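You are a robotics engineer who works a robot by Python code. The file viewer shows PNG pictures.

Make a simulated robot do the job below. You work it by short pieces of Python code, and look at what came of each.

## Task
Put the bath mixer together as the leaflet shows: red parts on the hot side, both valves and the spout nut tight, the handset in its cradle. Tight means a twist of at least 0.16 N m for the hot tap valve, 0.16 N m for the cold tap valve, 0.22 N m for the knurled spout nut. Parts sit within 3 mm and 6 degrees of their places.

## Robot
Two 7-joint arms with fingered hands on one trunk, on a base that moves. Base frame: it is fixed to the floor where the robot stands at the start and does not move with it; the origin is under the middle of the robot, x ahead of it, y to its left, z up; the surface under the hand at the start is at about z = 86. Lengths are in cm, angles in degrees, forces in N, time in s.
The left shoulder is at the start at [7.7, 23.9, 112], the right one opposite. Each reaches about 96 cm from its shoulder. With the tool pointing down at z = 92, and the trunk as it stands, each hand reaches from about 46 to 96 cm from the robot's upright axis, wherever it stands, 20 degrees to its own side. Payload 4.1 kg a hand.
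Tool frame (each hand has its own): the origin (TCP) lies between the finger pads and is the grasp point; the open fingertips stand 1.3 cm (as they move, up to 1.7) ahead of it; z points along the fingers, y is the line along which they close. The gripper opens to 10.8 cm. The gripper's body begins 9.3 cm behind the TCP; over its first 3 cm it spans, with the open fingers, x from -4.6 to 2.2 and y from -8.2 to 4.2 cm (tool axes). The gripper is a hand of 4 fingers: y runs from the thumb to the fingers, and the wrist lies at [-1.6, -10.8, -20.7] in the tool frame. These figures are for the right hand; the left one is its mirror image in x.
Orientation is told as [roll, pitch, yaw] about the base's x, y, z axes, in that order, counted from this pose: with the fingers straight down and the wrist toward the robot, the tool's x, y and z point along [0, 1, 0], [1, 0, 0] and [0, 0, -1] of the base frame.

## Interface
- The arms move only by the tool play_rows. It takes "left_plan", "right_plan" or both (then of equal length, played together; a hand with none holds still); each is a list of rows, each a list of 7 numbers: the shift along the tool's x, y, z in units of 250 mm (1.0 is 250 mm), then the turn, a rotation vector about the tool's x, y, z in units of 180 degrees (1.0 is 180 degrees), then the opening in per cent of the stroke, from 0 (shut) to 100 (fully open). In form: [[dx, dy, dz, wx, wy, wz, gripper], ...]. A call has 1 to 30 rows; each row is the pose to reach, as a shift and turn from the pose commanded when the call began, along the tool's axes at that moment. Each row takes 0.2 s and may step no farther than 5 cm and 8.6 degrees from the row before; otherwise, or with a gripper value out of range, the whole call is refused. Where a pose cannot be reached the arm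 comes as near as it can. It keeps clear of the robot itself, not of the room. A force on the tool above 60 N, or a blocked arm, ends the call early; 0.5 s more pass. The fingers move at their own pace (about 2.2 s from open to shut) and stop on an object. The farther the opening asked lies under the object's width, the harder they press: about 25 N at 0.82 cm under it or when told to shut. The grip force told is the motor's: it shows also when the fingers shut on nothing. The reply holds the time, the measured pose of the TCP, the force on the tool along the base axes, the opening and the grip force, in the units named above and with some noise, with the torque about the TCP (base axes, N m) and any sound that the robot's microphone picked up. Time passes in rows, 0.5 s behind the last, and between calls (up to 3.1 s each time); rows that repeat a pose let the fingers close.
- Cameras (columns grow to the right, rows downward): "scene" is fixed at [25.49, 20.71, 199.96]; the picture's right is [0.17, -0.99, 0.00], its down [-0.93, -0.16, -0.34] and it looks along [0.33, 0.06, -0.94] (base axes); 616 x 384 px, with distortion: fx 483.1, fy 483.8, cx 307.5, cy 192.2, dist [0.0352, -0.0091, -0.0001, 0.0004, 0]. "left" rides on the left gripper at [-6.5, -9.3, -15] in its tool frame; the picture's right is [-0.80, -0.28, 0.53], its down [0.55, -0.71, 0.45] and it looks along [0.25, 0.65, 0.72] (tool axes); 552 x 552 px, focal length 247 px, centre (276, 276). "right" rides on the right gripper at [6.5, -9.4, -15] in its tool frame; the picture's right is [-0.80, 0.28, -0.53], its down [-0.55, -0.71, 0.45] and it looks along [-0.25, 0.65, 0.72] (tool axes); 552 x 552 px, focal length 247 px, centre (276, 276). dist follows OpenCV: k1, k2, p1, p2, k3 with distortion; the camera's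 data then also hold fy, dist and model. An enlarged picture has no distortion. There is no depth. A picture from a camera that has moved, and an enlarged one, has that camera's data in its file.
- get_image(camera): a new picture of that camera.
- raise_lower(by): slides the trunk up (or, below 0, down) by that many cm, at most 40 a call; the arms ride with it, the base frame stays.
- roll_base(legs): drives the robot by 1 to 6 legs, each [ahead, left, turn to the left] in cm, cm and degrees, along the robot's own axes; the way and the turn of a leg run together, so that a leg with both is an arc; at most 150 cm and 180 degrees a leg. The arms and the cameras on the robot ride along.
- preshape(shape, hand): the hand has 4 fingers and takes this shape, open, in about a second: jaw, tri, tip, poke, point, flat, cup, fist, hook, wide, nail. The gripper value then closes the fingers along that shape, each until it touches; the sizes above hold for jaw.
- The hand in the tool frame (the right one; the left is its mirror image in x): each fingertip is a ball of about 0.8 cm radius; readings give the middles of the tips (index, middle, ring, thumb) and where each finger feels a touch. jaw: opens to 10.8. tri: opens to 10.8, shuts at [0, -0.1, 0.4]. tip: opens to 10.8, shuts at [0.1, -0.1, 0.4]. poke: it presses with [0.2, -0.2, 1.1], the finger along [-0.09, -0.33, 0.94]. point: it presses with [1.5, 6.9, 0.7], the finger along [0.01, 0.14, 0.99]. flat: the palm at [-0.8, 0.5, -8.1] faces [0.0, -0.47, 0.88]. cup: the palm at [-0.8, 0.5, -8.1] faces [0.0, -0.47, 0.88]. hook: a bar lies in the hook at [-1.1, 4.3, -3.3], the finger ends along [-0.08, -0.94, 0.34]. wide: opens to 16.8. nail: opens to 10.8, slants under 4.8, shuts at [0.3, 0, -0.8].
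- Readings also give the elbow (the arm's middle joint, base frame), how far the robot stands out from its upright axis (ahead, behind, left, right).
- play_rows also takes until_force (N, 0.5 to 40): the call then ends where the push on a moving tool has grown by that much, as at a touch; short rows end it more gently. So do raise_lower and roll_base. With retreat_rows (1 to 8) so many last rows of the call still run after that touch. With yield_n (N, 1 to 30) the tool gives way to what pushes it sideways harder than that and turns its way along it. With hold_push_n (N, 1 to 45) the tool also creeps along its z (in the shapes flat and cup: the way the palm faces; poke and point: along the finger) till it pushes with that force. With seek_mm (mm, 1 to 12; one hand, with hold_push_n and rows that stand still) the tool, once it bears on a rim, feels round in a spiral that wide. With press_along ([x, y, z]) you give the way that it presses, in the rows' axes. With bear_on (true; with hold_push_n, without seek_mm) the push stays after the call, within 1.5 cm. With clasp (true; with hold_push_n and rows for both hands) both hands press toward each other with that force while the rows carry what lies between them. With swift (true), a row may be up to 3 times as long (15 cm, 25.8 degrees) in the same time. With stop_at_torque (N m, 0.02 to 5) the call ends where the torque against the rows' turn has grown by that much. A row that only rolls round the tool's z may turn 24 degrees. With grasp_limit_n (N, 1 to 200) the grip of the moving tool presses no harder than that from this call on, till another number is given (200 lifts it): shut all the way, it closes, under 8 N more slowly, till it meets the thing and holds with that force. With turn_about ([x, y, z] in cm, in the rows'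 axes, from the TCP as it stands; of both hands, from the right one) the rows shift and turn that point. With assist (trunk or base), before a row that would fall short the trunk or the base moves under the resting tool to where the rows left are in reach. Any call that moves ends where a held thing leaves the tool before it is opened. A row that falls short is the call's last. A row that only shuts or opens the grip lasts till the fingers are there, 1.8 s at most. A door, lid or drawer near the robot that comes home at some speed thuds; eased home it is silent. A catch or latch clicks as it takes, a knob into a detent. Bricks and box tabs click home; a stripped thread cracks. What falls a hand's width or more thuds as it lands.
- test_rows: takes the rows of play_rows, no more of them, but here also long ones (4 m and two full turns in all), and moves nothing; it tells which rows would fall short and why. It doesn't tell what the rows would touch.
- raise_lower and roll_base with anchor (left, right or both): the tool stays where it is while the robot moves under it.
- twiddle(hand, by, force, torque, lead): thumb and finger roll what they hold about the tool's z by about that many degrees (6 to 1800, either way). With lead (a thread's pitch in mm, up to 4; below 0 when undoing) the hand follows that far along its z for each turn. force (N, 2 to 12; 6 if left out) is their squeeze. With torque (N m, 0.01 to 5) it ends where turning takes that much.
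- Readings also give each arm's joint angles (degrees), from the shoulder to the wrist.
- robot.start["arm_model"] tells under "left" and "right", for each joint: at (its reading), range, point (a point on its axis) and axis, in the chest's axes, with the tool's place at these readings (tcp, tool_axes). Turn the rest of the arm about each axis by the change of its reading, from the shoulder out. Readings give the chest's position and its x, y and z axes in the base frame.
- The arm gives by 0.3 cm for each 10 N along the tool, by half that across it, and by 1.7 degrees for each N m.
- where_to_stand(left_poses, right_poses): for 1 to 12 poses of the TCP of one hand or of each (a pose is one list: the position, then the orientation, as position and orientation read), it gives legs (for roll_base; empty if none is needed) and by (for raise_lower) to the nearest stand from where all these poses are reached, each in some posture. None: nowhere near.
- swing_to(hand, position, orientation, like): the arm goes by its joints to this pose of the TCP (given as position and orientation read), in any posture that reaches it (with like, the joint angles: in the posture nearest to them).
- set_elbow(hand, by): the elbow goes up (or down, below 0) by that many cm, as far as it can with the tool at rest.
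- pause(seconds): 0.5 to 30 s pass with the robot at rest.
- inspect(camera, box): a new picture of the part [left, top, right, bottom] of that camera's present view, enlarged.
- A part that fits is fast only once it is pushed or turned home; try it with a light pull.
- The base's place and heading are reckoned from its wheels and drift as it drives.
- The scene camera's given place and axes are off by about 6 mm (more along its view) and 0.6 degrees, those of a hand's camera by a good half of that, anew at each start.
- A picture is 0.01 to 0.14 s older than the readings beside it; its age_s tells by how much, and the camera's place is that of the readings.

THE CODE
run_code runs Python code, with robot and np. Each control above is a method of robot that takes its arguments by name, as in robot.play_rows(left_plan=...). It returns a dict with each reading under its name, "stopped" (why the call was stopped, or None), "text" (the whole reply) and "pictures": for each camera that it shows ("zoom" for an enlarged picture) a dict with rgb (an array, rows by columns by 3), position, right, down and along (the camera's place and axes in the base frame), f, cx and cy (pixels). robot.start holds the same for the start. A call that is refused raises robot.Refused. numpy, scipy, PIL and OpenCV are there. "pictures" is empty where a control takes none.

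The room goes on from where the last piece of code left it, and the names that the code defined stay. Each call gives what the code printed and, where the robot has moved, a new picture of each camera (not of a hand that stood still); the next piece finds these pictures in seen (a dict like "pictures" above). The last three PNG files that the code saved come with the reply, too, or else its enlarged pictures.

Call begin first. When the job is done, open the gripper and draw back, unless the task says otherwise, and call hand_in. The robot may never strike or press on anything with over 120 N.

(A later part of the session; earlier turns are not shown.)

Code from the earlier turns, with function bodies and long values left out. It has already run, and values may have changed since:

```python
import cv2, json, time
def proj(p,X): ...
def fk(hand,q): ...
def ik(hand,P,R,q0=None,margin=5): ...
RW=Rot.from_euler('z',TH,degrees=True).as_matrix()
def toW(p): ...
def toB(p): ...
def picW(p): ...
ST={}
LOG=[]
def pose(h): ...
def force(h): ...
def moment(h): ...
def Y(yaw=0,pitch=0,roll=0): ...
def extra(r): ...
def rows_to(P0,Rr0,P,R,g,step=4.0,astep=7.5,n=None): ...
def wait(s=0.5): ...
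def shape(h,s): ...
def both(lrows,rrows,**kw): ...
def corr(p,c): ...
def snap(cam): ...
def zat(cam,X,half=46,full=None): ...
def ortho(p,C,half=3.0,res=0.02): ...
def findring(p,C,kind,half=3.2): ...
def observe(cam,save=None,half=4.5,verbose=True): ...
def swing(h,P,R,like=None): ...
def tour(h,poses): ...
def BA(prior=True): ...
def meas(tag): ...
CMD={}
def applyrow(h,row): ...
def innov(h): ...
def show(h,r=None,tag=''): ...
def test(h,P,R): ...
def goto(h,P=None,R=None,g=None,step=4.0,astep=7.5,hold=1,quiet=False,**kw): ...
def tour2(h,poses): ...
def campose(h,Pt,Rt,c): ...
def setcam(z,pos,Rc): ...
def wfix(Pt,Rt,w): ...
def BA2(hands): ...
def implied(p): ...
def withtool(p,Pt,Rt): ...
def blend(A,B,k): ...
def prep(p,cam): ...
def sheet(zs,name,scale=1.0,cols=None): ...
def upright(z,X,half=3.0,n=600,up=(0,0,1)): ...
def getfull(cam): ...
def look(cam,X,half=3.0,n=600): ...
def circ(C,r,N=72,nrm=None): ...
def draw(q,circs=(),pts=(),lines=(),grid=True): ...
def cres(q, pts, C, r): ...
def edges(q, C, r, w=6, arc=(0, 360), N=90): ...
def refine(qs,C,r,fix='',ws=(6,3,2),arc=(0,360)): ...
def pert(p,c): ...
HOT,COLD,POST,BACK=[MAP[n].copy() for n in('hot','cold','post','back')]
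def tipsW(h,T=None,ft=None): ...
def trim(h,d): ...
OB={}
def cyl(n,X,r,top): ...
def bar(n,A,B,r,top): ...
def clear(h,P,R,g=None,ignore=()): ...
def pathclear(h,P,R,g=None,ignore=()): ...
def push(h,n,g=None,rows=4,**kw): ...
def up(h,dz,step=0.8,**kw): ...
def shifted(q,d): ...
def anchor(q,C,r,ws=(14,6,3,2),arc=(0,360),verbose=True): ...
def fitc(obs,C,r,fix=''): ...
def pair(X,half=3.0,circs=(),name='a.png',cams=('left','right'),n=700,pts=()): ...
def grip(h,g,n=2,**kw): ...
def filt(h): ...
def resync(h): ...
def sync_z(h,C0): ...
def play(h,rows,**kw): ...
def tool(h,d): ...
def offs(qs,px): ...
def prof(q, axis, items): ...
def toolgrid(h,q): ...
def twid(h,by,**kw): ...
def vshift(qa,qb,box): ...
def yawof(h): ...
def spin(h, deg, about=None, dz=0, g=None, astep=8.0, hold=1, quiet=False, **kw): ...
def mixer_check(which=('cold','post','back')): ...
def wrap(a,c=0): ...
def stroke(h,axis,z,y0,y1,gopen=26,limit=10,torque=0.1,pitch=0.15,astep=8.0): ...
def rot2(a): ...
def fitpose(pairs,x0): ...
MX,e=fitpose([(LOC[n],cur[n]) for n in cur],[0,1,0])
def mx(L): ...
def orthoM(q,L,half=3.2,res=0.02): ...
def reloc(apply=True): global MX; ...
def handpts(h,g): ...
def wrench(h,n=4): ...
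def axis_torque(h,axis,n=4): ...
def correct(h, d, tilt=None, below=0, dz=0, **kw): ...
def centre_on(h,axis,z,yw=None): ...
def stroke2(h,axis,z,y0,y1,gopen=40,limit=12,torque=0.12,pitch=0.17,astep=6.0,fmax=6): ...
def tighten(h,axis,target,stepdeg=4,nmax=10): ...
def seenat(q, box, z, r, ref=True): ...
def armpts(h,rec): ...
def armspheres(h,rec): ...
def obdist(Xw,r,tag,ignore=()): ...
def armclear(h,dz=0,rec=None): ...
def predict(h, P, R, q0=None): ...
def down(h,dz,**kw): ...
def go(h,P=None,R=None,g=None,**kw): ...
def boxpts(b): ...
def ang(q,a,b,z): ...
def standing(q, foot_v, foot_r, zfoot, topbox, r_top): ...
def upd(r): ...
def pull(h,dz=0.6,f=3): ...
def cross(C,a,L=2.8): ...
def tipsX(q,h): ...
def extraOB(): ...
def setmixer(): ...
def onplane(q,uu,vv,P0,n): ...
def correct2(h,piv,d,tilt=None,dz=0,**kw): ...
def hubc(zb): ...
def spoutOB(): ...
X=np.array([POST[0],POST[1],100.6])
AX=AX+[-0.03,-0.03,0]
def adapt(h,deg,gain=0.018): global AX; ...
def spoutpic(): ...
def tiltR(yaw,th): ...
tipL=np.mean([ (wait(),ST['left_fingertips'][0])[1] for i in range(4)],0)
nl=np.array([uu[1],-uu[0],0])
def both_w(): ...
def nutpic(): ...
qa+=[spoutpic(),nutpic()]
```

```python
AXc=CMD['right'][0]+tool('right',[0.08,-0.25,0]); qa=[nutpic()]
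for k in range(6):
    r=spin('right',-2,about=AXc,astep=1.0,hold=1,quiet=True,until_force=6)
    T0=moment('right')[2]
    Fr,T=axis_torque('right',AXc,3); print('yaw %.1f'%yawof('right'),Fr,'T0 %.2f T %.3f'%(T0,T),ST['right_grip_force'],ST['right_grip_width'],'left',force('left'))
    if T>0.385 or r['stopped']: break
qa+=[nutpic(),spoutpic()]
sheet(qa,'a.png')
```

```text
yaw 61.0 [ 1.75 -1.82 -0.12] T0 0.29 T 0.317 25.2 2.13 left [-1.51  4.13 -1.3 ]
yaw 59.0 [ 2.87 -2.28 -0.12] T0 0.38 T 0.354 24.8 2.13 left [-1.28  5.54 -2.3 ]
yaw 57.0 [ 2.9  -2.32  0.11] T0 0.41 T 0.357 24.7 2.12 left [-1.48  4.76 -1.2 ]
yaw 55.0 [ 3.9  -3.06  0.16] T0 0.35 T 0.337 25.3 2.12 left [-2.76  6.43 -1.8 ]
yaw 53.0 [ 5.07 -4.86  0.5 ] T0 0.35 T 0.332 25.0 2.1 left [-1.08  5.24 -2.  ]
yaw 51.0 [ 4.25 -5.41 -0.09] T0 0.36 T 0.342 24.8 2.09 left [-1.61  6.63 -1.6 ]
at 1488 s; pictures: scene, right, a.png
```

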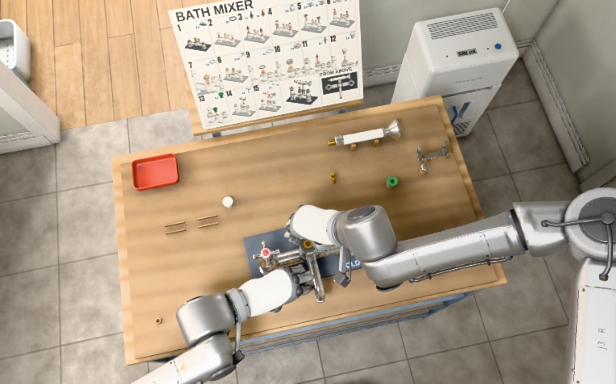

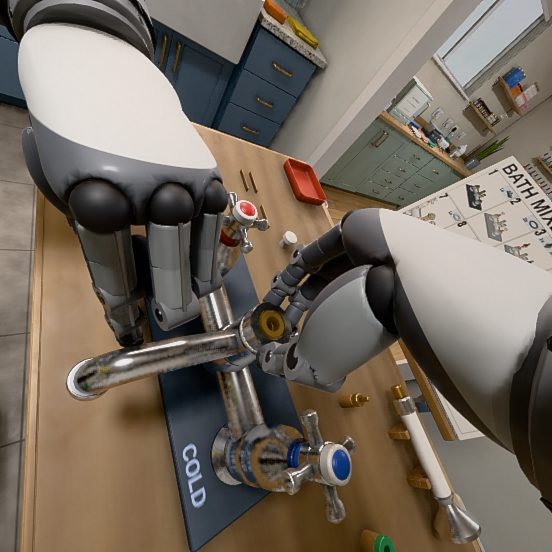

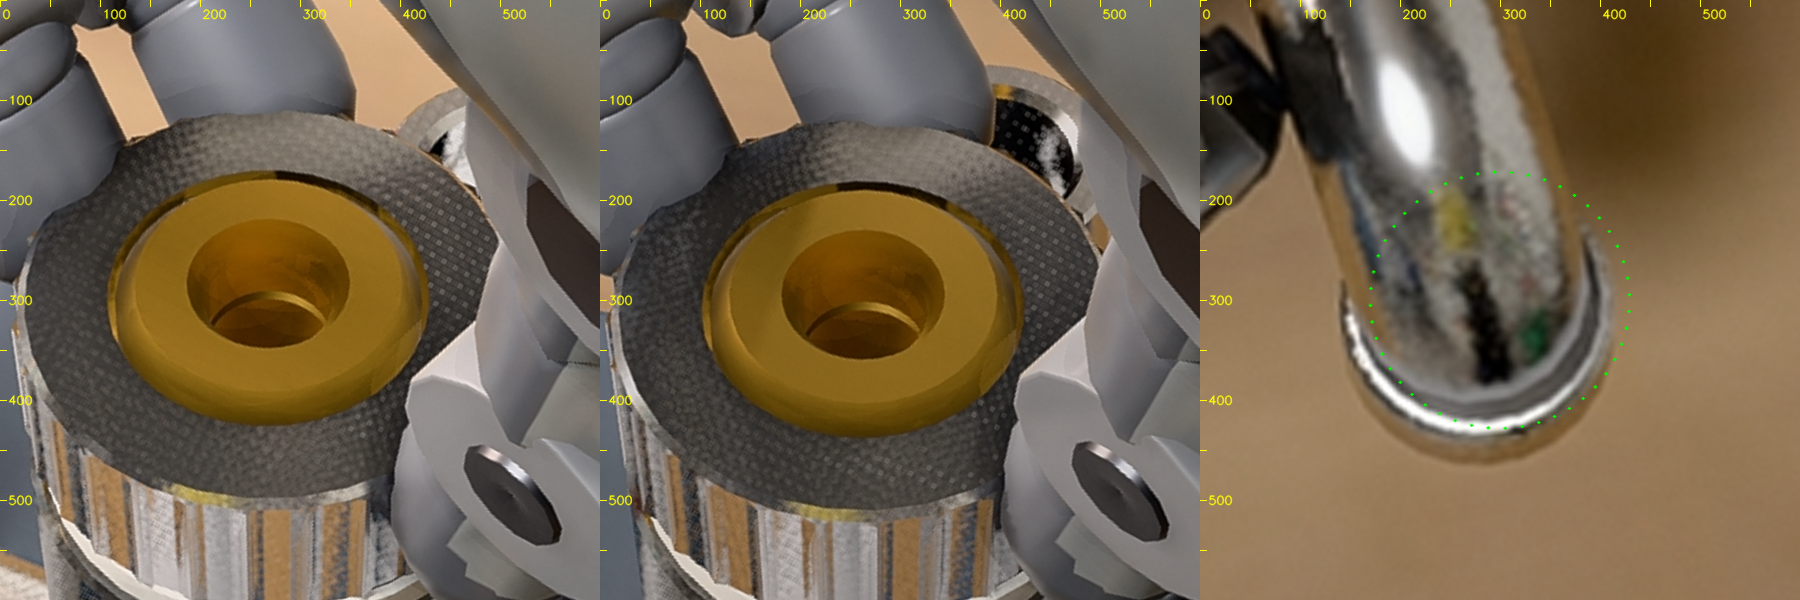

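```python
grip('right',42,2)
print('left',wrench('left',2)[0])
goto('left',CMD['left'][0]+nl*3,step=0.4,quiet=True)
go('left',[-12,11,100],quiet=True); go('left',[-12,22,104],quiet=True); go('left',[-2,24,105],Y(-62),quiet=True)
go('left',[5,21,102],Y(-62),quiet=True)
up('right',6,step=1,quiet=True,until_force=4)
go('right',[5,-16,108],Y(50),quiet=True)
reloc()
uu=rot2(MX[2])@np.array([-1.,0,0]); nl=np.array([uu[1],-uu[0],0]); Tp=np.r_[(POST+uu*10.7)[:2],96.2]; spoutOB()
X=np.array([POST[0],POST[1],98.5])
sheet([spoutpic(),draw(look('left',X,4,600)),draw(look('right',X,4,600))],'a.png')
```

```text
grip R cmd [  0.26   1.15 100.66] [-0.2 -0.2 51. ] rd-cmd [-0.16  0.23  0.14] [-0.2  0.  -0.3] F [ 0.5  0.4 -0.6] M [0.01 0.03 0.03] w 4.58 gf 0.1 t 1489.5 >> left_touch: [[-0.49, 0.87, 0.73], -, -, -] | right_mean force: [2.52, -0.79, -0.08]
left [-1.28  4.72 -1.99]
  mark H moved [-0.066, -0.015] 1.0
  mark C moved [-0.064, -0.013] 1.0
  mixer [-0.343, 1.294, 3.672]
at 1502 s; pictures: scene, right, left, a.png
```

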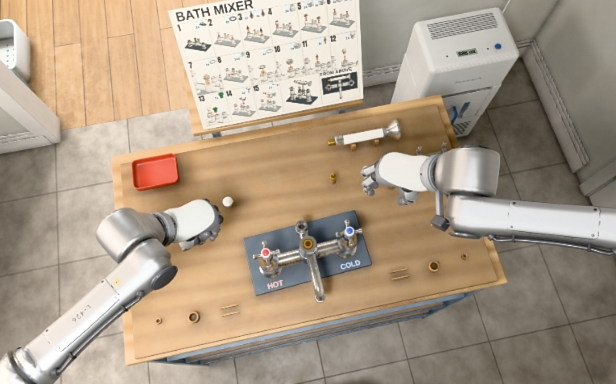

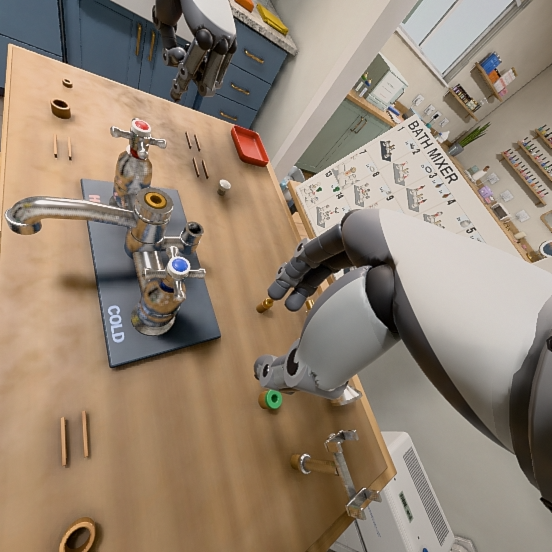

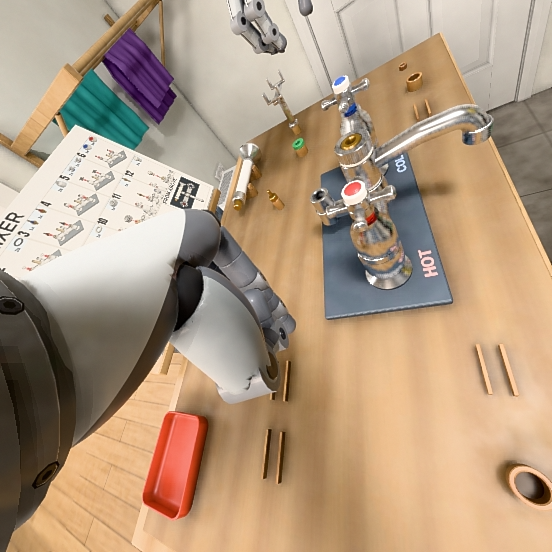

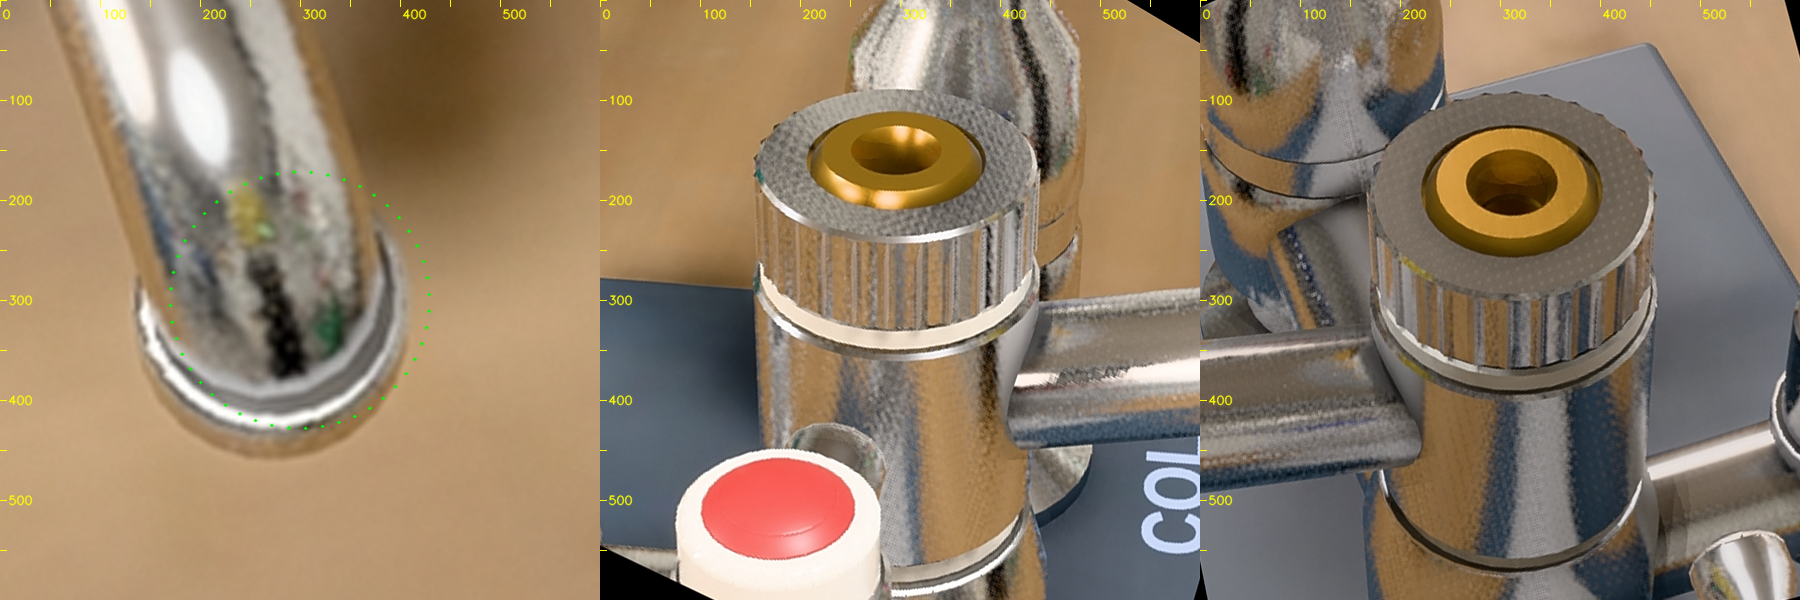

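```python
AX=AX+[-0.064,-0.016,0]
go('right',[AX[0],AX[1],106],Y(62),quiet=True)
centre_on('right',AX,103); down('right',CMD['right'][0][2]-100.68,step=0.25,until=3)
Xn=np.array([POST[0],POST[1],100.0])
qa=[look('left',Xn,2.2,700)]
play('right',[[0,0,0,0,0,0,0]]*3,grasp_limit_n=25)
for k in range(9):
    F=wrench('right',1)[0]
    goto('right',CMD['right'][0]+np.r_[F[:2]*0.018,0],quiet=True)
    AXc=CMD['right'][0]+tool('right',[0.08,-0.2,0])
    r=spin('right',-2,about=AXc,astep=1.0,hold=1,quiet=True,until_force=5)
    Fr,T=axis_torque('right',AXc,2); print('yaw %.1f'%yawof('right'),Fr,'T %.3f'%T,ST['right_grip_width'])
    if T>0.36 or r['stopped']: break
qa.append(look('left',Xn,2.2,700))
sheet([draw(q) for q in qa],'a.png')
```

```text
down R cmd [ -0.23   1.31 100.69] [ 0.   0.  61.9] rd-cmd [ 0.   -0.05  0.04] [-0.   0.3 -0.3] F [ 0.6 -0.2  0.4] M [0.   0.   0.01] w 4.58 gf 0.1 t 1507.5 >> right_mean force: [0.22, 0.22, -0.03]
yaw 59.9 [ 0.23 -0.71  0.07] T 0.078 2.24
yaw 57.9 [-0.   -0.35  0.04] T 0.139 2.32
yaw 55.9 [ 2.89 -0.51  0.07] T 0.076 2.28
yaw 53.9 [-0.21 -0.37  0.2 ] T 0.125 2.3
yaw 51.9 [-0.54 -0.17 -0.03] T 0.180 2.31
yaw 49.9 [-0.71 -0.34  0.2 ] T 0.165 2.33
yaw 47.9 [-0.23 -0.19 -0.27] T 0.175 2.32
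yaw 45.9 [ 0.14 -0.47 -0.16] T 0.134 2.23
yaw 43.9 [ 0.81 -0.37  0.09] T 0.179 2.29
at 1541 s; pictures: scene, right, a.png
```

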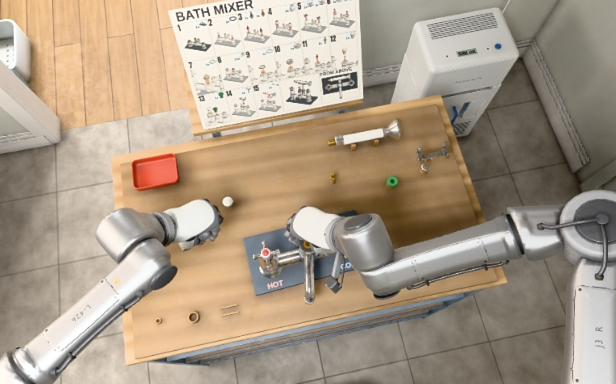

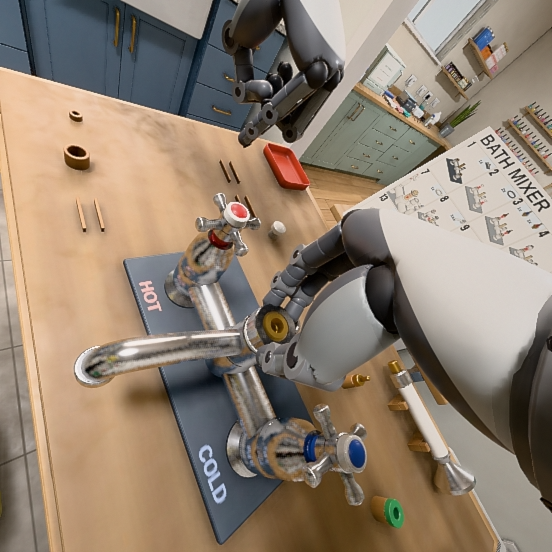

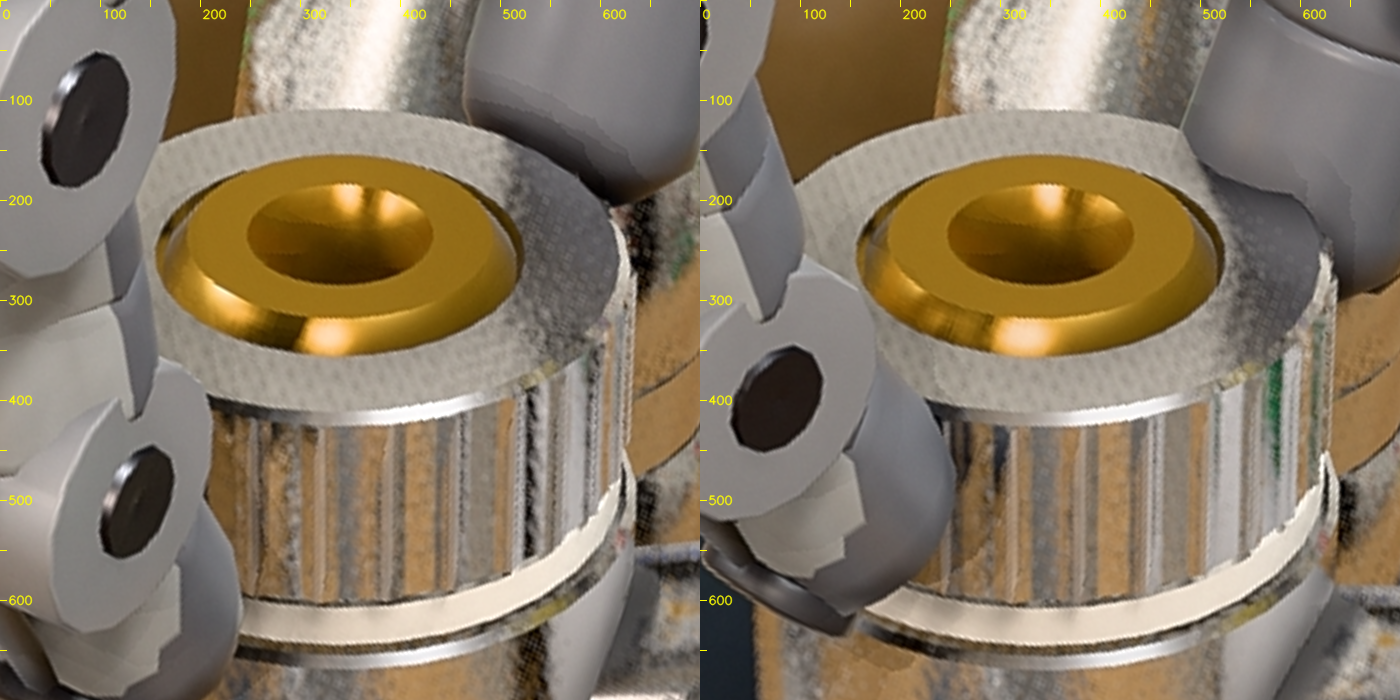

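```python
spin('right',4,about=CMD['right'][0]+tool('right',[0.08,-0.2,0]),astep=1.0,quiet=True)
print(axis_torque('right',AX,2))
def spout_angle(guess,show_=True):
    u_=rot2(MX[2]+guess)@np.array([-1.,0,0]); T_=np.r_[(POST+u_*10.7)[:2],96.2]
    q=look('scene',T_,2.5,600); return draw(q,[(T_,1.08)]),q,T_
im,q,T_=spout_angle(-14)
sheet([im],'a.png'); reloc()
```

```text
(array([ 0.41, -0.17,  0.08]), np.float64(-0.09516142458064224))
  mark H moved [-0.001, 0.007] 1.0
  mark C hidden 0.55
at 1544 s; pictures: scene, right, a.png
```

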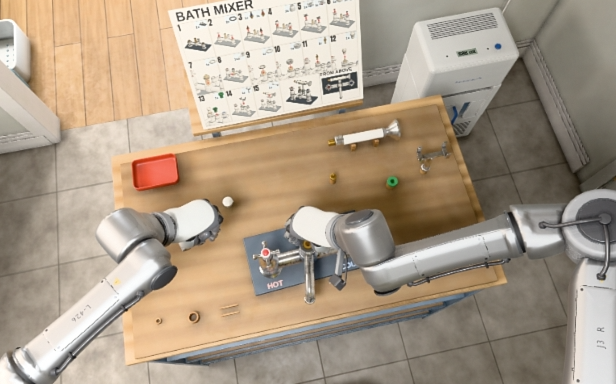

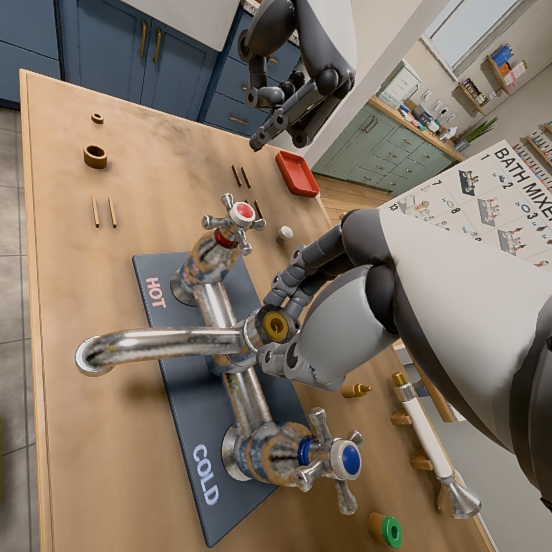

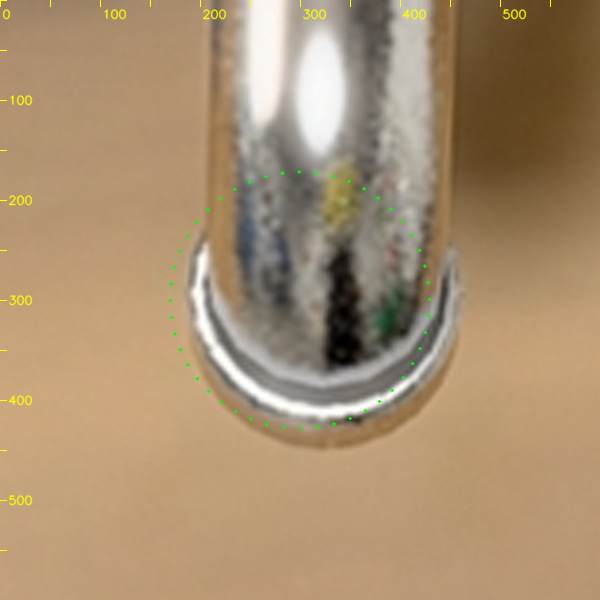

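```python
spin('right',-1.4,about=CMD['right'][0]+tool('right',[0.08,-0.2,0]),astep=1.0,quiet=True)
RL=tiltR(-75,35)
def stopP(a,gap=0.0):
    u_=rot2(MX[2]+a)@np.array([-1.,0,0]); n_=np.array([u_[1],-u_[0],0])
    return np.r_[(POST+u_*8.6+n_*(1.85+gap))[:2],98.25]-RL@tipL
del OB['spout']
go('left',[-4,25,104],Y(-62),quiet=True); go('left',[-13,21,103],RL,quiet=True); go('left',[-12,11,100],RL,quiet=True)
print(clear('left',stopP(-12.8,1.0),RL,0))
go('left',stopP(-12.8,1.0),RL,step=1.0,until_force=2,quiet=True)
def log2(tag=''):
    Fl=[];Fr=[];T=[]
    for i in range(2):
        r=wait(0.5); Fl.append(RW.T@np.array(r['left_mean force'])); Fr.append(RW.T@np.array(r['right_mean force'])); T.append(moment('right')[2])
    Fl=np.mean(Fl,0);Fr=np.mean(Fr,0); d=(CMD['left'][0]-POST)/100
    print(tag,'L',Fl,'Tspout %.2f'%(-(d[0]*Fl[1]-d[1]*Fl[0])),'| R',Fr,'Mz %.2f'%np.mean(T),'yaw %.1f'%yawof('right')); return Fl,Fr,np.mean(T)
goto('left',stopP(-12.8,0.1),RL,step=0.15,until_force=3,quiet=True); log2('gap')
for a in(-12,-11,-10,-9):
    r=goto('left',stopP(a),RL,step=0.05,until_force=6,quiet=True); Fl,_,_=log2(a)
    if np.linalg.norm(Fl)>6: break
im,q,T_=spout_angle(-9); sheet([im,nutpic()],'a.png')
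```

```text
[(2.39, 'hot', 'fing'), (3.74, 'body', 'fing'), (4.57, 'post', 'fing')]
gap L [-0.18 -0.06 -0.12] Tspout -0.01 | R [ 0.6   1.92 -0.13] Mz 0.08 yaw 46.5
-12 L [-0.19  0.13  0.09] Tspout 0.00 | R [ 0.62  2.45 -0.16] Mz 0.08 yaw 46.5
-11 L [ 0.69  2.55 -0.18] Tspout 0.23 | R [-0.01  1.03 -0.21] Mz 0.10 yaw 46.5
-10 L [ 0.43  7.23 -0.22] Tspout 0.61 | R [-0.08 -0.1  -0.06] Mz 0.13 yaw 46.5
at 1564 s; pictures: scene, left, a.png
```

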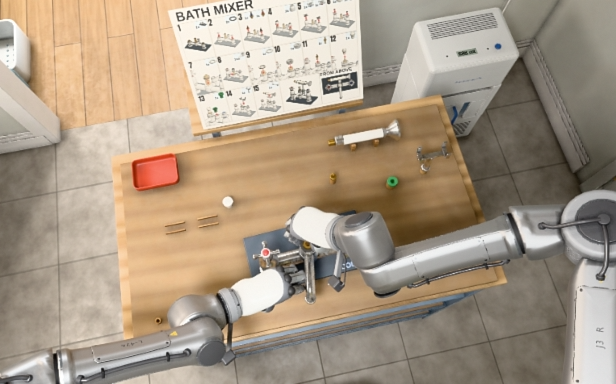

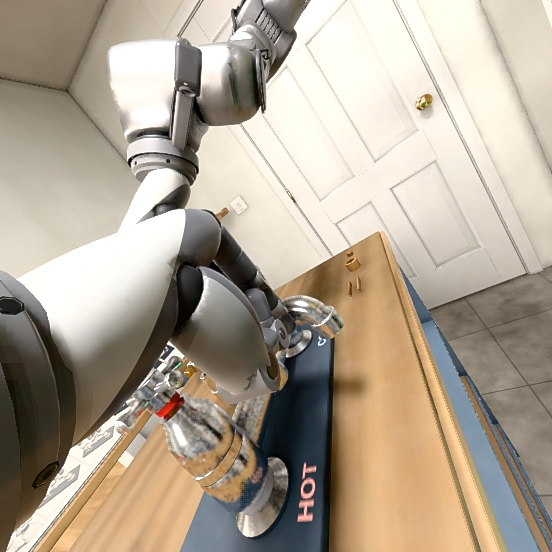

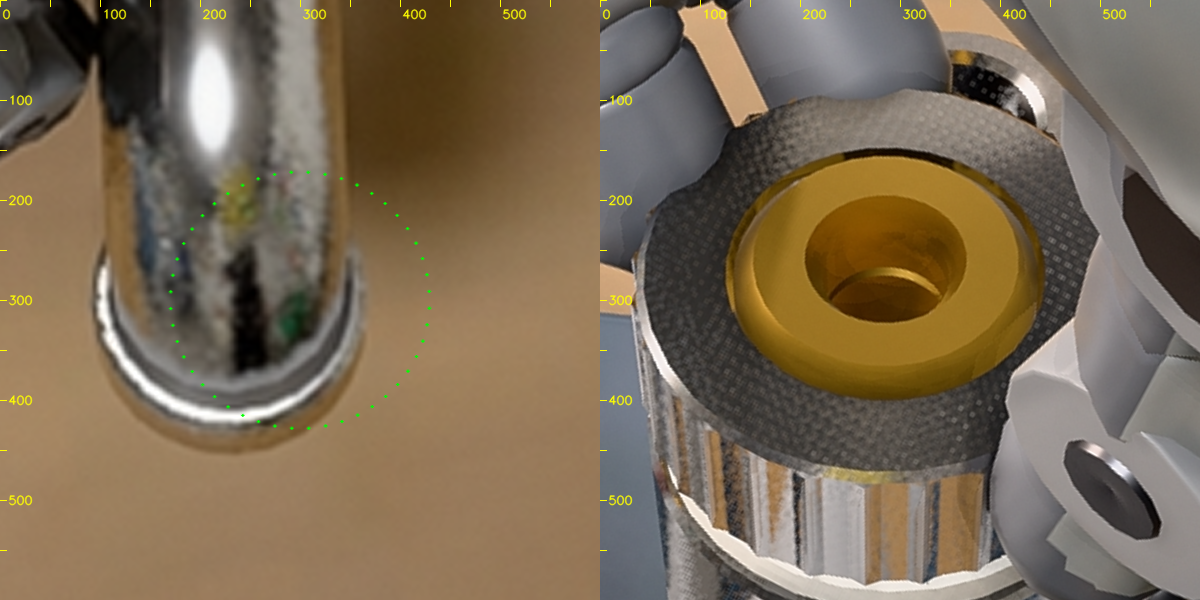

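```python
goto('left',stopP(-12.2,0.1),RL,step=0.1,quiet=True); log2('eased')
print(type(LOG),len(LOG)); print(str(LOG[-1])[:1500])
```

```text
eased L [ 0.02  0.99 -0.08] Tspout 0.08 | R [ 0.1   1.47 -0.05] Mz 0.08 yaw 46.5
<class 'list'> 1092
{'stopped': None, 'text': 'time_s: 1567.3\nleft_position: [41.69, 26.59, 98.35]\nleft_orientation: [-0.1, -35.1, -53.7]\nleft_force: [-0.4, 0.0, 0.8]\nleft_mean force: [0.0, 0.01, 0.1]\nleft_moment: [-0.04, 0.01, 0.0]\nleft_grip_width: 0.01\nleft_grip_force: 0.0\nleft_shape: poke\nleft_fingertips: [[-0.33, 0.0, 0.26], [1.05, -0.46, -5.07], [2.73, -0.79, -5.93], [-0.64, -0.29, -4.36]]\nleft_joint angles: [74.7, 65.1, -100.3, 129.6, 114.0, 12.1, -41.1]\nleft_elbow: [11.01, 64.61, 129.24]\nright_position: [50.67, 26.24, 100.72]\nright_orientation: [-0.3, 0.0, 67.5]\nright_force: [0.3, 1.7, -0.4]\nright_mean force: [-0.46, 1.98, -0.18]\nright_moment: [0.0, 0.0, 0.09]\nright_grip_width: 2.37\nright_grip_force: 25.6\nright_shape: tri\nright_fingertips: [[0.89, 1.97, 0.45], [-0.92, 1.81, 0.48], [-2.64, -0.38, -7.16], [-0.11, -2.28, 0.22]]\nright_touch: [[0.84, 1.46, 0.39], [-0.71, 1.43, 0.33], -, [0.02, -1.8, 0.31]]\nright_joint angles: [85.3, 46.9, -96.5, 119.5, 45.2, -45.2, 65.5]\nright_elbow: [51.67, -17.36, 131.22]\ntrunk travel left (down, up): [-78.1, 15.9]\nrobot x, y, heading: [-3.45, 3.98, 21.1]\nstands out: [64.9, 28.9, 59.0, 47.4]\nchest position: [-3.22, 4.37, 127.52]\nchest axes: [[0.9315, 0.3638, -0.0044], [-0.3638, 0.9315, -0.0009], [0.0037, 0.0024, 1.0]]', 'time_s': 1567.3, 'left_position': [41.69, 26.59, 98.35], 'left_orientation': [-0.1, -35.1, -53.7], 'left_force': [-0.4, 0.0, 0.8], 'left_mean force': [0.0, 0.01, 0.1], 'left_moment': [-0.04, 0.01, 0.0], 'left_grip
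at 1567 s; pictures: scene
```

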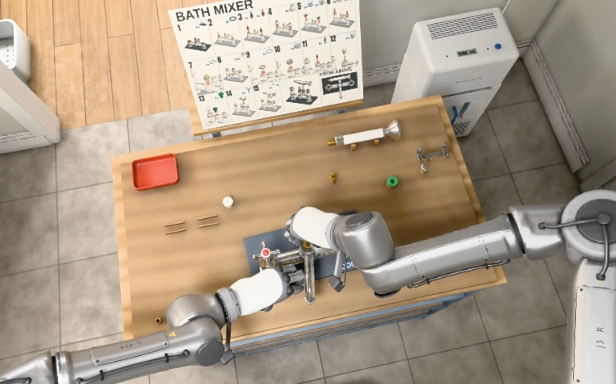

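```python
def series(h,C,t0,t1):
    out=[];acc=0;prev=None
    for r in LOG:
        if not(t0<=r['time_s']<=t1): continue
        P=toW(r[h+'_position'])
        yw=r[h+'_orientation'][2]
        closed=r[h+'_grip_force']>5 and np.hypot(*(P-C)[:2])<1.5
        if closed and prev is not None: acc+=((prev-yw+180)%360-180)
        prev=yw if closed else None
        if closed: out.append((r['time_s'],round(acc,1),r[h+'_moment'][2],round(P[2],2),r[h+'_shape'],bool(r['stopped'])))
    return out
for h,C,t0,t1 in(('left',HOT,0,800),('right',COLD,0,800),('right',POST,1200,1600)):
    S=series(h,C,t0,t1); print(h,len(S)); last=None; grp=[]
    for s in S+[None]:
        if s is None or (grp and abs(s[1]-grp[0][1])>1.0):
            print('  t',grp[0][0],'acc',round(np.mean([g[1] for g in grp]),1),'z',grp[0][3],grp[0][4],'stop' if any(g[5] for g in grp) else '',[g[2] for g in grp][:9]); grp=[]
        if s: grp.append(s)
```

```text
left 44
  t 284.6 acc 0.0 z 103.03 tip  [-0.02, -0.02]
  t 335.6 acc 179.8 z 98.77 tip  [-0.01, -0.01]
  t 366.0 acc -0.1 z 98.53 tip  [0.07, 0.0]
  t 381.5 acc -180.1 z 98.45 tip  [0.0, 0.03, 0.01, 0.01, 0.01, 0.01, 0.01, 0.02, 0.02]
  t 469.8 acc -175.7 z 96.83 tri  [0.2, 0.18, 0.17, 0.19, 0.15]
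  t 473.3 acc -170.5 z 97.05 tri  [0.28, 0.21, 0.2, 0.24, 0.21]
  t 476.8 acc -165.9 z 97.05 tri stop [0.3, 0.27, 0.28, 0.29, 0.28, 0.32, 0.29, 0.24, 0.25]
right 75
  t 510.2 acc -0.0 z 102.94 tip stop [0.0, 0.02, -0.05, 0.0, 0.03, 0.02, -0.01, -0.01]
  t 522.2 acc 44.8 z 98.86 tip  [0.03, 0.0]
  t 544.5 acc 154.8 z 97.2 tri  [0.03, 0.01]
  t 557.5 acc 264.7 z 97.37 tri  [0.01, 0.0]
  t 570.0 acc 374.6 z 97.21 tri  [0.02, 0.01]
  t 582.2 acc 484.5 z 97.14 tri  [0.01, 0.04]
  t 594.8 acc 594.5 z 97.05 tri  [0.01, 0.01]
  t 607.6 acc 704.5 z 97.1 tri  [0.02, 0.0]
  t 620.0 acc 814.6 z 97.05 tri  [0.03, 0.0]
  t 632.7 acc 924.3 z 96.99 tri  [0.06, -0.03]
  t 645.3 acc 1034.5 z 97.08 tri  [0.01, -0.01]
  t 656.7 acc 1101.0 z 96.95 tri stop [0.08, 0.1, 0.12, 0.08, 0.04, 0.06]
  t 661.5 acc 1104.9 z 96.93 tri  [0.19, 0.16, 0.16, 0.19, 0.19]
  t 665.1 acc 1108.6 z 96.93 tri  [0.2, 0.21, 0.2, 0.21, 0.25]
  t 668.6 acc 1112.6 z 96.92 tri  [0.26, 0.26, 0.26, 0.27, 0.26, 0.23, 0.22, 0.24, 0.2]
  t 675.2 acc 1115.6 z 96.87 tri stop [0.28, 0.25, 0.25, 0.32, 0.19, 0.18, 0.2, 0.23, 0.2]
right 302
  t 1201.2 acc 0.0 z 102.8 tri stop [-0.01, -0.04, 0.0, 0.02]
  t 1212.9 acc 89.9 z 101.14 tri  [0.0, -0.01, 0.04, 0.05, 0.06, -0.01]
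  t 1227.1 acc 189.7 z 100.99 tri  [0.01, 0.06]
  t 1238.8 acc 289.5 z 100.97 tri  [0.06, 0.06, 0.01, 0.05, -0.05]
  t 1252.1 acc 389.3 z 100.81 tri  [0.03, 0.05, 0.04, -0.02, 0.0]
  t 1265.2 acc 489.0 z 100.84 tri  [0.07, 0.02, 0.02, 0.05, 0.02]
  t 1277.9 acc 588.8 z 100.81 tri  [0.02, 0.01, -0.01, -0.01, 0.05]
  t 1291.1 acc 688.7 z 100.77 tri  [0.03, 0.02, 0.05, 0.0, -0.04]
  t 1304.4 acc 788.4 z 100.78 tri  [0.04, 0.01, 0.02, 0.03, 0.02]
  t 1317.6 acc 888.6 z 100.64 tri  [0.02, 0.03, 0.02, 0.03, -0.01]
  t 1347.8 acc 930.3 z 100.72 tri  [0.05, 0.01, 0.02, 0.01, -0.01, 0.0]
  t 1358.7 acc 972.4 z 100.81 tri  [0.05, 0.02, 0.06, 0.06, 0.03, 0.01]
  t 1370.1 acc 1013.9 z 100.77 tri stop [0.15, 0.1, 0.12, 0.1, 0.12, 0.11, 0.11, 0.1, 0.07]
  t 1397.0 acc 1017.0 z 100.8 tri  [0.04, 0.05, 0.03, 0.04, 0.02, 0.06, 0.05, 0.02, 0.04]
  t 1402.4 acc 1019.8 z 100.78 tri  [0.07, 0.13, 0.12, 0.08, 0.02, 0.01, 0.07, 0.04, 0.0]
  t 1407.8 acc 1022.5 z 100.79 tri  [0.15, 0.12, 0.11, 0.13, 0.12, 0.16, 0.09, 0.17, 0.16]
  t 1413.2 acc 1025.9 z 100.79 tri  [0.13, 0.16, 0.1, 0.14, 0.12, 0.08, 0.08, 0.04, 0.06]
  t 1418.6 acc 1028.7 z 100.76 tri  [0.12, 0.13, 0.16, 0.12, 0.1, 0.13, 0.15, 0.14, 0.13]
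  t 1423.9 acc 1032.1 z 100.77 tri  [0.13, 0.17, 0.13, 0.14, 0.17, 0.16, 0.16, 0.12, 0.13]
  t 1429.3 acc 1034.5 z 100.76 tri  [0.14, 0.15, 0.15, 0.14, 0.13, 0.14, 0.13, 0.14, 0.19]
  t 1434.7 acc 1037.7 z 100.76 tri  [0.08, 0.1, 0.08, 0.09, 0.08, 0.07, 0.1, 0.08, 0.11]
  t 1440.3 acc 1041.7 z 100.71 tri  [0.17, 0.19, 0.17, 0.19, 0.17, 0.2, 0.07, 0.11, 0.11]
  t 1445.9 acc 1045.8 z 100.72 tri  [0.23, 0.27, 0.22, 0.25, 0.19, 0.21, 0.19, 0.2, 0.17]
  t 1451.4 acc 1049.8 z 100.78 tri  [0.32, 0.25, 0.28, 0.11, 0.12, 0.11, 0.12, 0.12, 0.05]
  t 1468.4 acc 1058.7 z 100.66 tri stop [0.25, 0.26, 0.27, 0.25, 0.21, 0.27, 0.24, 0.24]
  t 1473.1 acc 1060.7 z 100.67 tri  [0.29, 0.35, 0.31, 0.31]
  t 1475.7 acc 1062.5 z 100.65 tri  [0.38, 0.37, 0.34, 0.38]
  t 1478.3 acc 1064.3 z 100.66 tri  [0.41, 0.35, 0.38, 0.37]
  t 1481.0 acc 1066.6 z 100.75 tri  [0.35, 0.38, 0.34, 0.33]
  t 1483.6 acc 1068.6 z 100.74 tri  [0.35, 0.35, 0.34, 0.36]
  t 1486.2 acc 1070.4 z 100.61 tri  [0.36, 0.37, 0.32, 0.39, 0.04, -0.02, -0.03]
  t 1512.1 acc 1072.2 z 100.7 tri  [0.11, 0.07, 0.09, 0.1, 0.13]
  t 1515.7 acc 1074.3 z 100.69 tri  [0.15, 0.12, 0.16, 0.16, 0.08]
  t 1519.2 acc 1076.3 z 100.7 tri  [0.13, 0.09, 0.07, 0.11, 0.09]
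  t 1522.7 acc 1078.1 z 100.75 tri  [0.16, 0.13, 0.12, 0.11, 0.13]
  t 1526.2 acc 1079.9 z 100.75 tri  [0.16, 0.19, 0.17, 0.17, 0.1]
  t 1529.8 acc 1082.3 z 100.75 tri  [0.15, 0.16, 0.17, 0.11, 0.1]
  t 1533.3 acc 1084.2 z 100.74 tri  [0.2, 0.2, 0.15, 0.14, 0.11]
  t 1536.8 acc 1086.0 z 100.74 tri  [0.18, 0.16, 0.11, 0.12, 0.1]
  t 1540.4 acc 1088.2 z 100.74 tri  [0.15, 0.2, 0.16]
  t 1542.9 acc 1084.4 z 100.74 tri  [-0.14, -0.09, -0.1]
  t 1545.0 acc 1085.7 z 100.74 tri  [0.0, -0.04, 0.02, 0.08, 0.06, 0.05, 0.07, 0.08, 0.08]
at 1567 s; pictures: none, as the robot has not moved
```

```python
goto('left',CMD['left'][0]+np.array([-0.3,3,0]),step=0.5,quiet=True)
go('left',[-13,13,100],quiet=True); go('left',[-12,22,104],quiet=True); go('left',[-2,24,105],Y(-62),quiet=True); go('left',[5,21,102],Y(-62),quiet=True)
def regrip(yw,z=100.68):
    play('right',[[0,0,0,0,0,0,42]]); centre_on('right',AX,z)
    spin('right',yw-yawof('right'),about=AX,quiet=True,until_force=4); centre_on('right',AX,z)
    play('right',[[0,0,0,0,0,0,0]]*3,grasp_limit_n=25)
def turnlog(step,n,Tmax,fmax=5):
    for k in range(n):
        AXc=CMD['right'][0]+tool('right',[0.08,-0.2,0])
        r=spin('right',step,about=AXc,astep=1.0,hold=2,quiet=True,until_force=6)
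        T0=moment('right')[2]; F=RW.T@np.array(r['right_mean force']) if 'right_mean force' in r else force('right')
        wait(0.5); T1=moment('right')[2]
        print('yaw %.1f'%yawof('right'),F.round(1),'T %.2f %.2f'%(T0,T1),ST['right_grip_width'])
        if abs(T0+T1)/2>Tmax or r['stopped']: return True
        if np.hypot(*F[:2])>2.5: goto('right',CMD['right'][0]+np.r_[F[:2]*0.012,0],quiet=True)
regrip(70)
turnlog(-3,12,0.36)
sheet([draw(look('scene',POST+uu*4,11,700)),nutpic()],'a.png')
```

```text
yaw 67.0 [-0.2  0.  -0.3] T 0.06 0.02 2.43
yaw 64.0 [-1. -0. -0.] T 0.20 0.12 2.35
yaw 61.0 [-1.6  0.3  0.4] T 0.19 0.12 2.3
yaw 58.0 [-1.   0.4 -0.1] T 0.19 0.17 2.26
yaw 55.0 [-2.6  0.  -0.1] T 0.23 0.21 2.27
yaw 52.0 [-0.8  0.3 -0.2] T 0.24 0.22 2.27
yaw 49.0 [-0.6  0.5  0.2] T 0.24 0.22 2.29
yaw 46.0 [-0.7  0.3  0.4] T 0.30 0.23 2.29
yaw 43.0 [-3.4  0.7  0.6] T 0.34 0.33 2.29
yaw 40.0 [-3.3  0.8 -0.6] T 0.42 0.40 2.29
at 1603 s; pictures: scene, right, left, a.png
```

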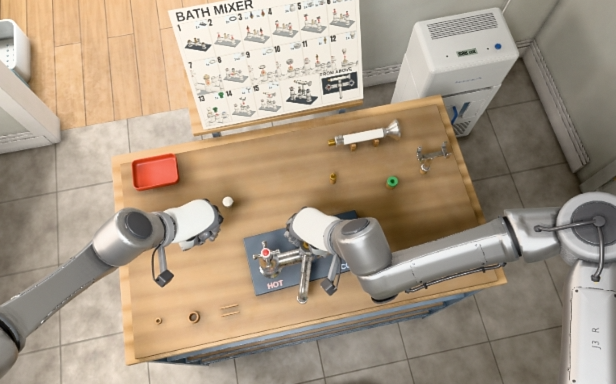

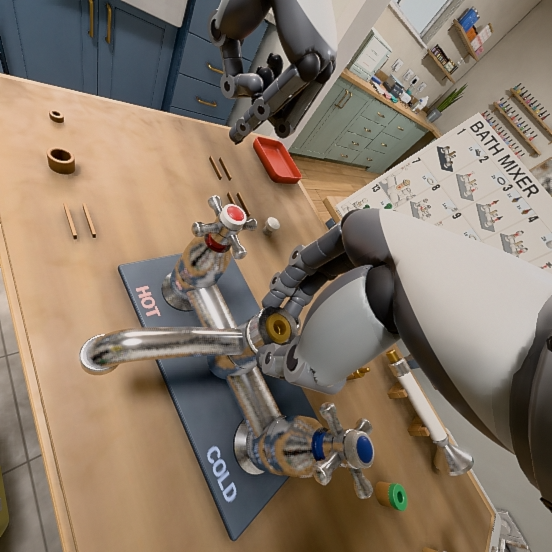

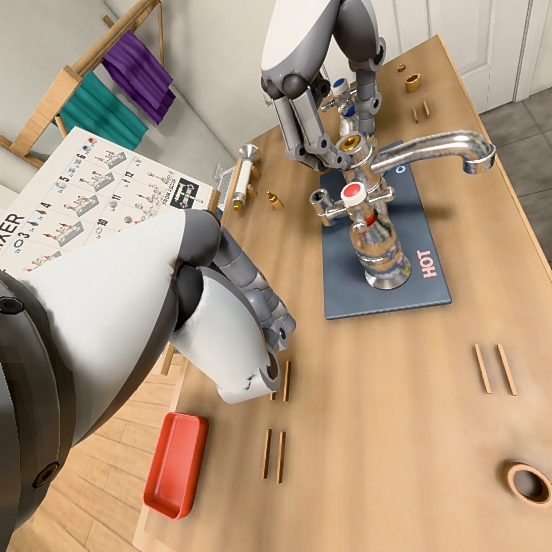

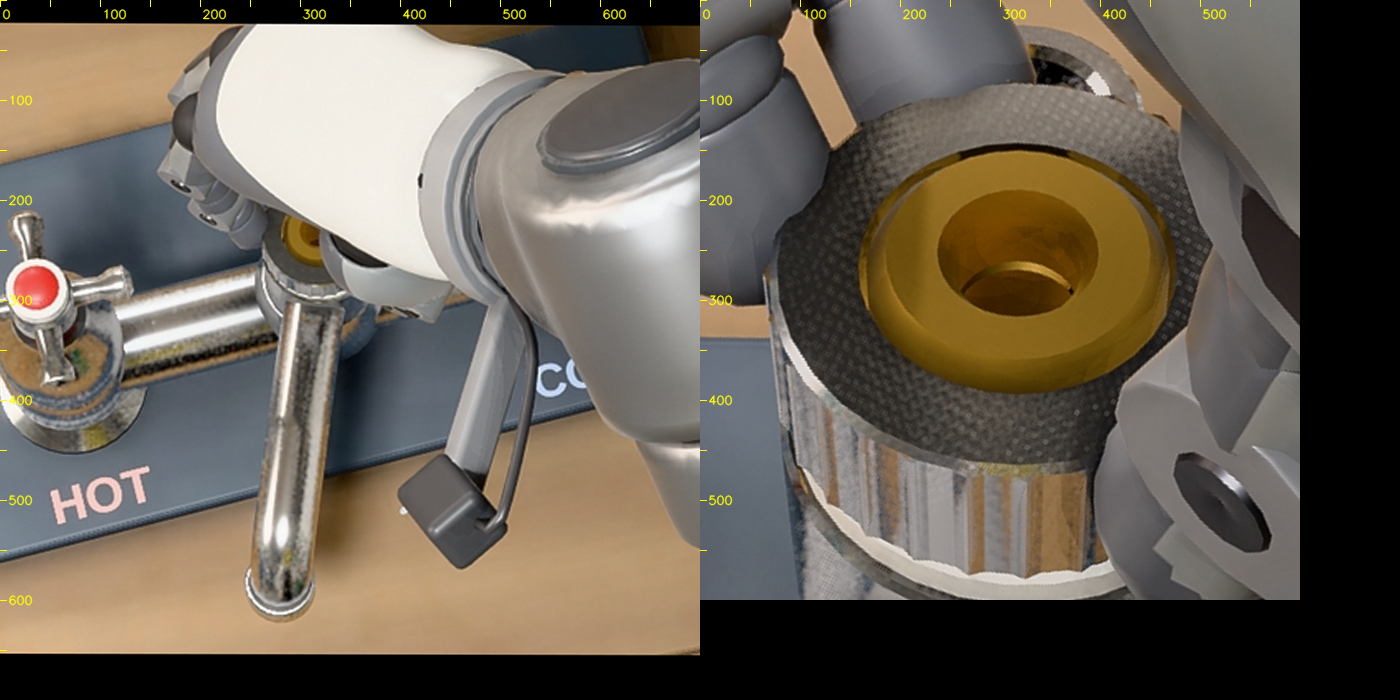

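```python
from scipy import ndimage as ndi
def sample(q,Xs):
    uv=proj(q,Xs.reshape(-1,3)); f=q['rgb'].astype(np.float32)
    return np.stack([ndi.map_coordinates(f[...,c],[uv[:,1],uv[:,0]],order=1) for c in range(3)],-1).reshape(Xs.shape[:-1]+(3,))
def polar(q,a0,a1,da=0.1):
    A=np.radians(np.arange(a0,a1,da)+180+MX[2]); Rr=np.arange(9.6,12.3,0.03)
    Xs=np.stack([POST[0]+Rr[:,None]*np.cos(A),POST[1]+Rr[:,None]*np.sin(A),np.full((len(Rr),len(A)),96.3)],-1)
    return sample(q,Xs)
def sp_meas(guess):
    u_=rot2(MX[2]+guess)@np.array([-1.,0,0]); q=look('scene',np.r_[(POST+u_*10.9)[:2],96.3],3.6,600)
    im=polar(q,guess-14,guess+14); g=cv2.GaussianBlur(im,(0,0),1.0)
    e=np.linalg.norm(np.gradient(g,axis=1),axis=-1)+np.linalg.norm(np.gradient(g,axis=0),axis=-1)
    Rr=np.arange(9.6,12.3,0.03); best=(0,0)
    th=np.radians(np.arange(-100,101,5))
    for c in np.arange(65,215,0.5):
        for r0 in(10.65,10.72,10.8,10.87):
            x=r0+1.1*np.cos(th); y=1.1*np.sin(th); rr=np.hypot(x,y); aa=np.degrees(np.arctan2(y,x))*10+c
            s=ndi.map_coordinates(np.minimum(e,25),[(rr-9.6)/0.03,aa],order=1).mean()
            if s>best[0]: best=(s,c,r0)
    return guess-14+best[1]*0.1,im
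a,im=sp_meas(-21); print(a)
def knurl(q,ax,a0,a1,z0=99.55,z1=100.35):
    A=np.radians(np.arange(a0,a1,0.1)); Z=np.arange(z1+0.35,z0-0.55,-0.01)
    Xs=np.stack([ax[0]+1.82*np.cos(A)[None]+0*Z[:,None],ax[1]+1.82*np.sin(A)[None]+0*Z[:,None],Z[:,None]+0*A[None]],-1)
    return sample(q,Xs)
qn=look('left',Xn,2.2,700); print(qn['along'])
K=knurl(qn,POST,40,160)
sheet([draw(qn),cv2.resize(im,None,fx=2,fy=2).astype(np.uint8)],'a.png'); sheet([K.astype(np.uint8)],'b.png')
```

```text
-21.1
[ 0.15 -0.82 -0.56]
at 1603 s; pictures: a.png, b.png
```

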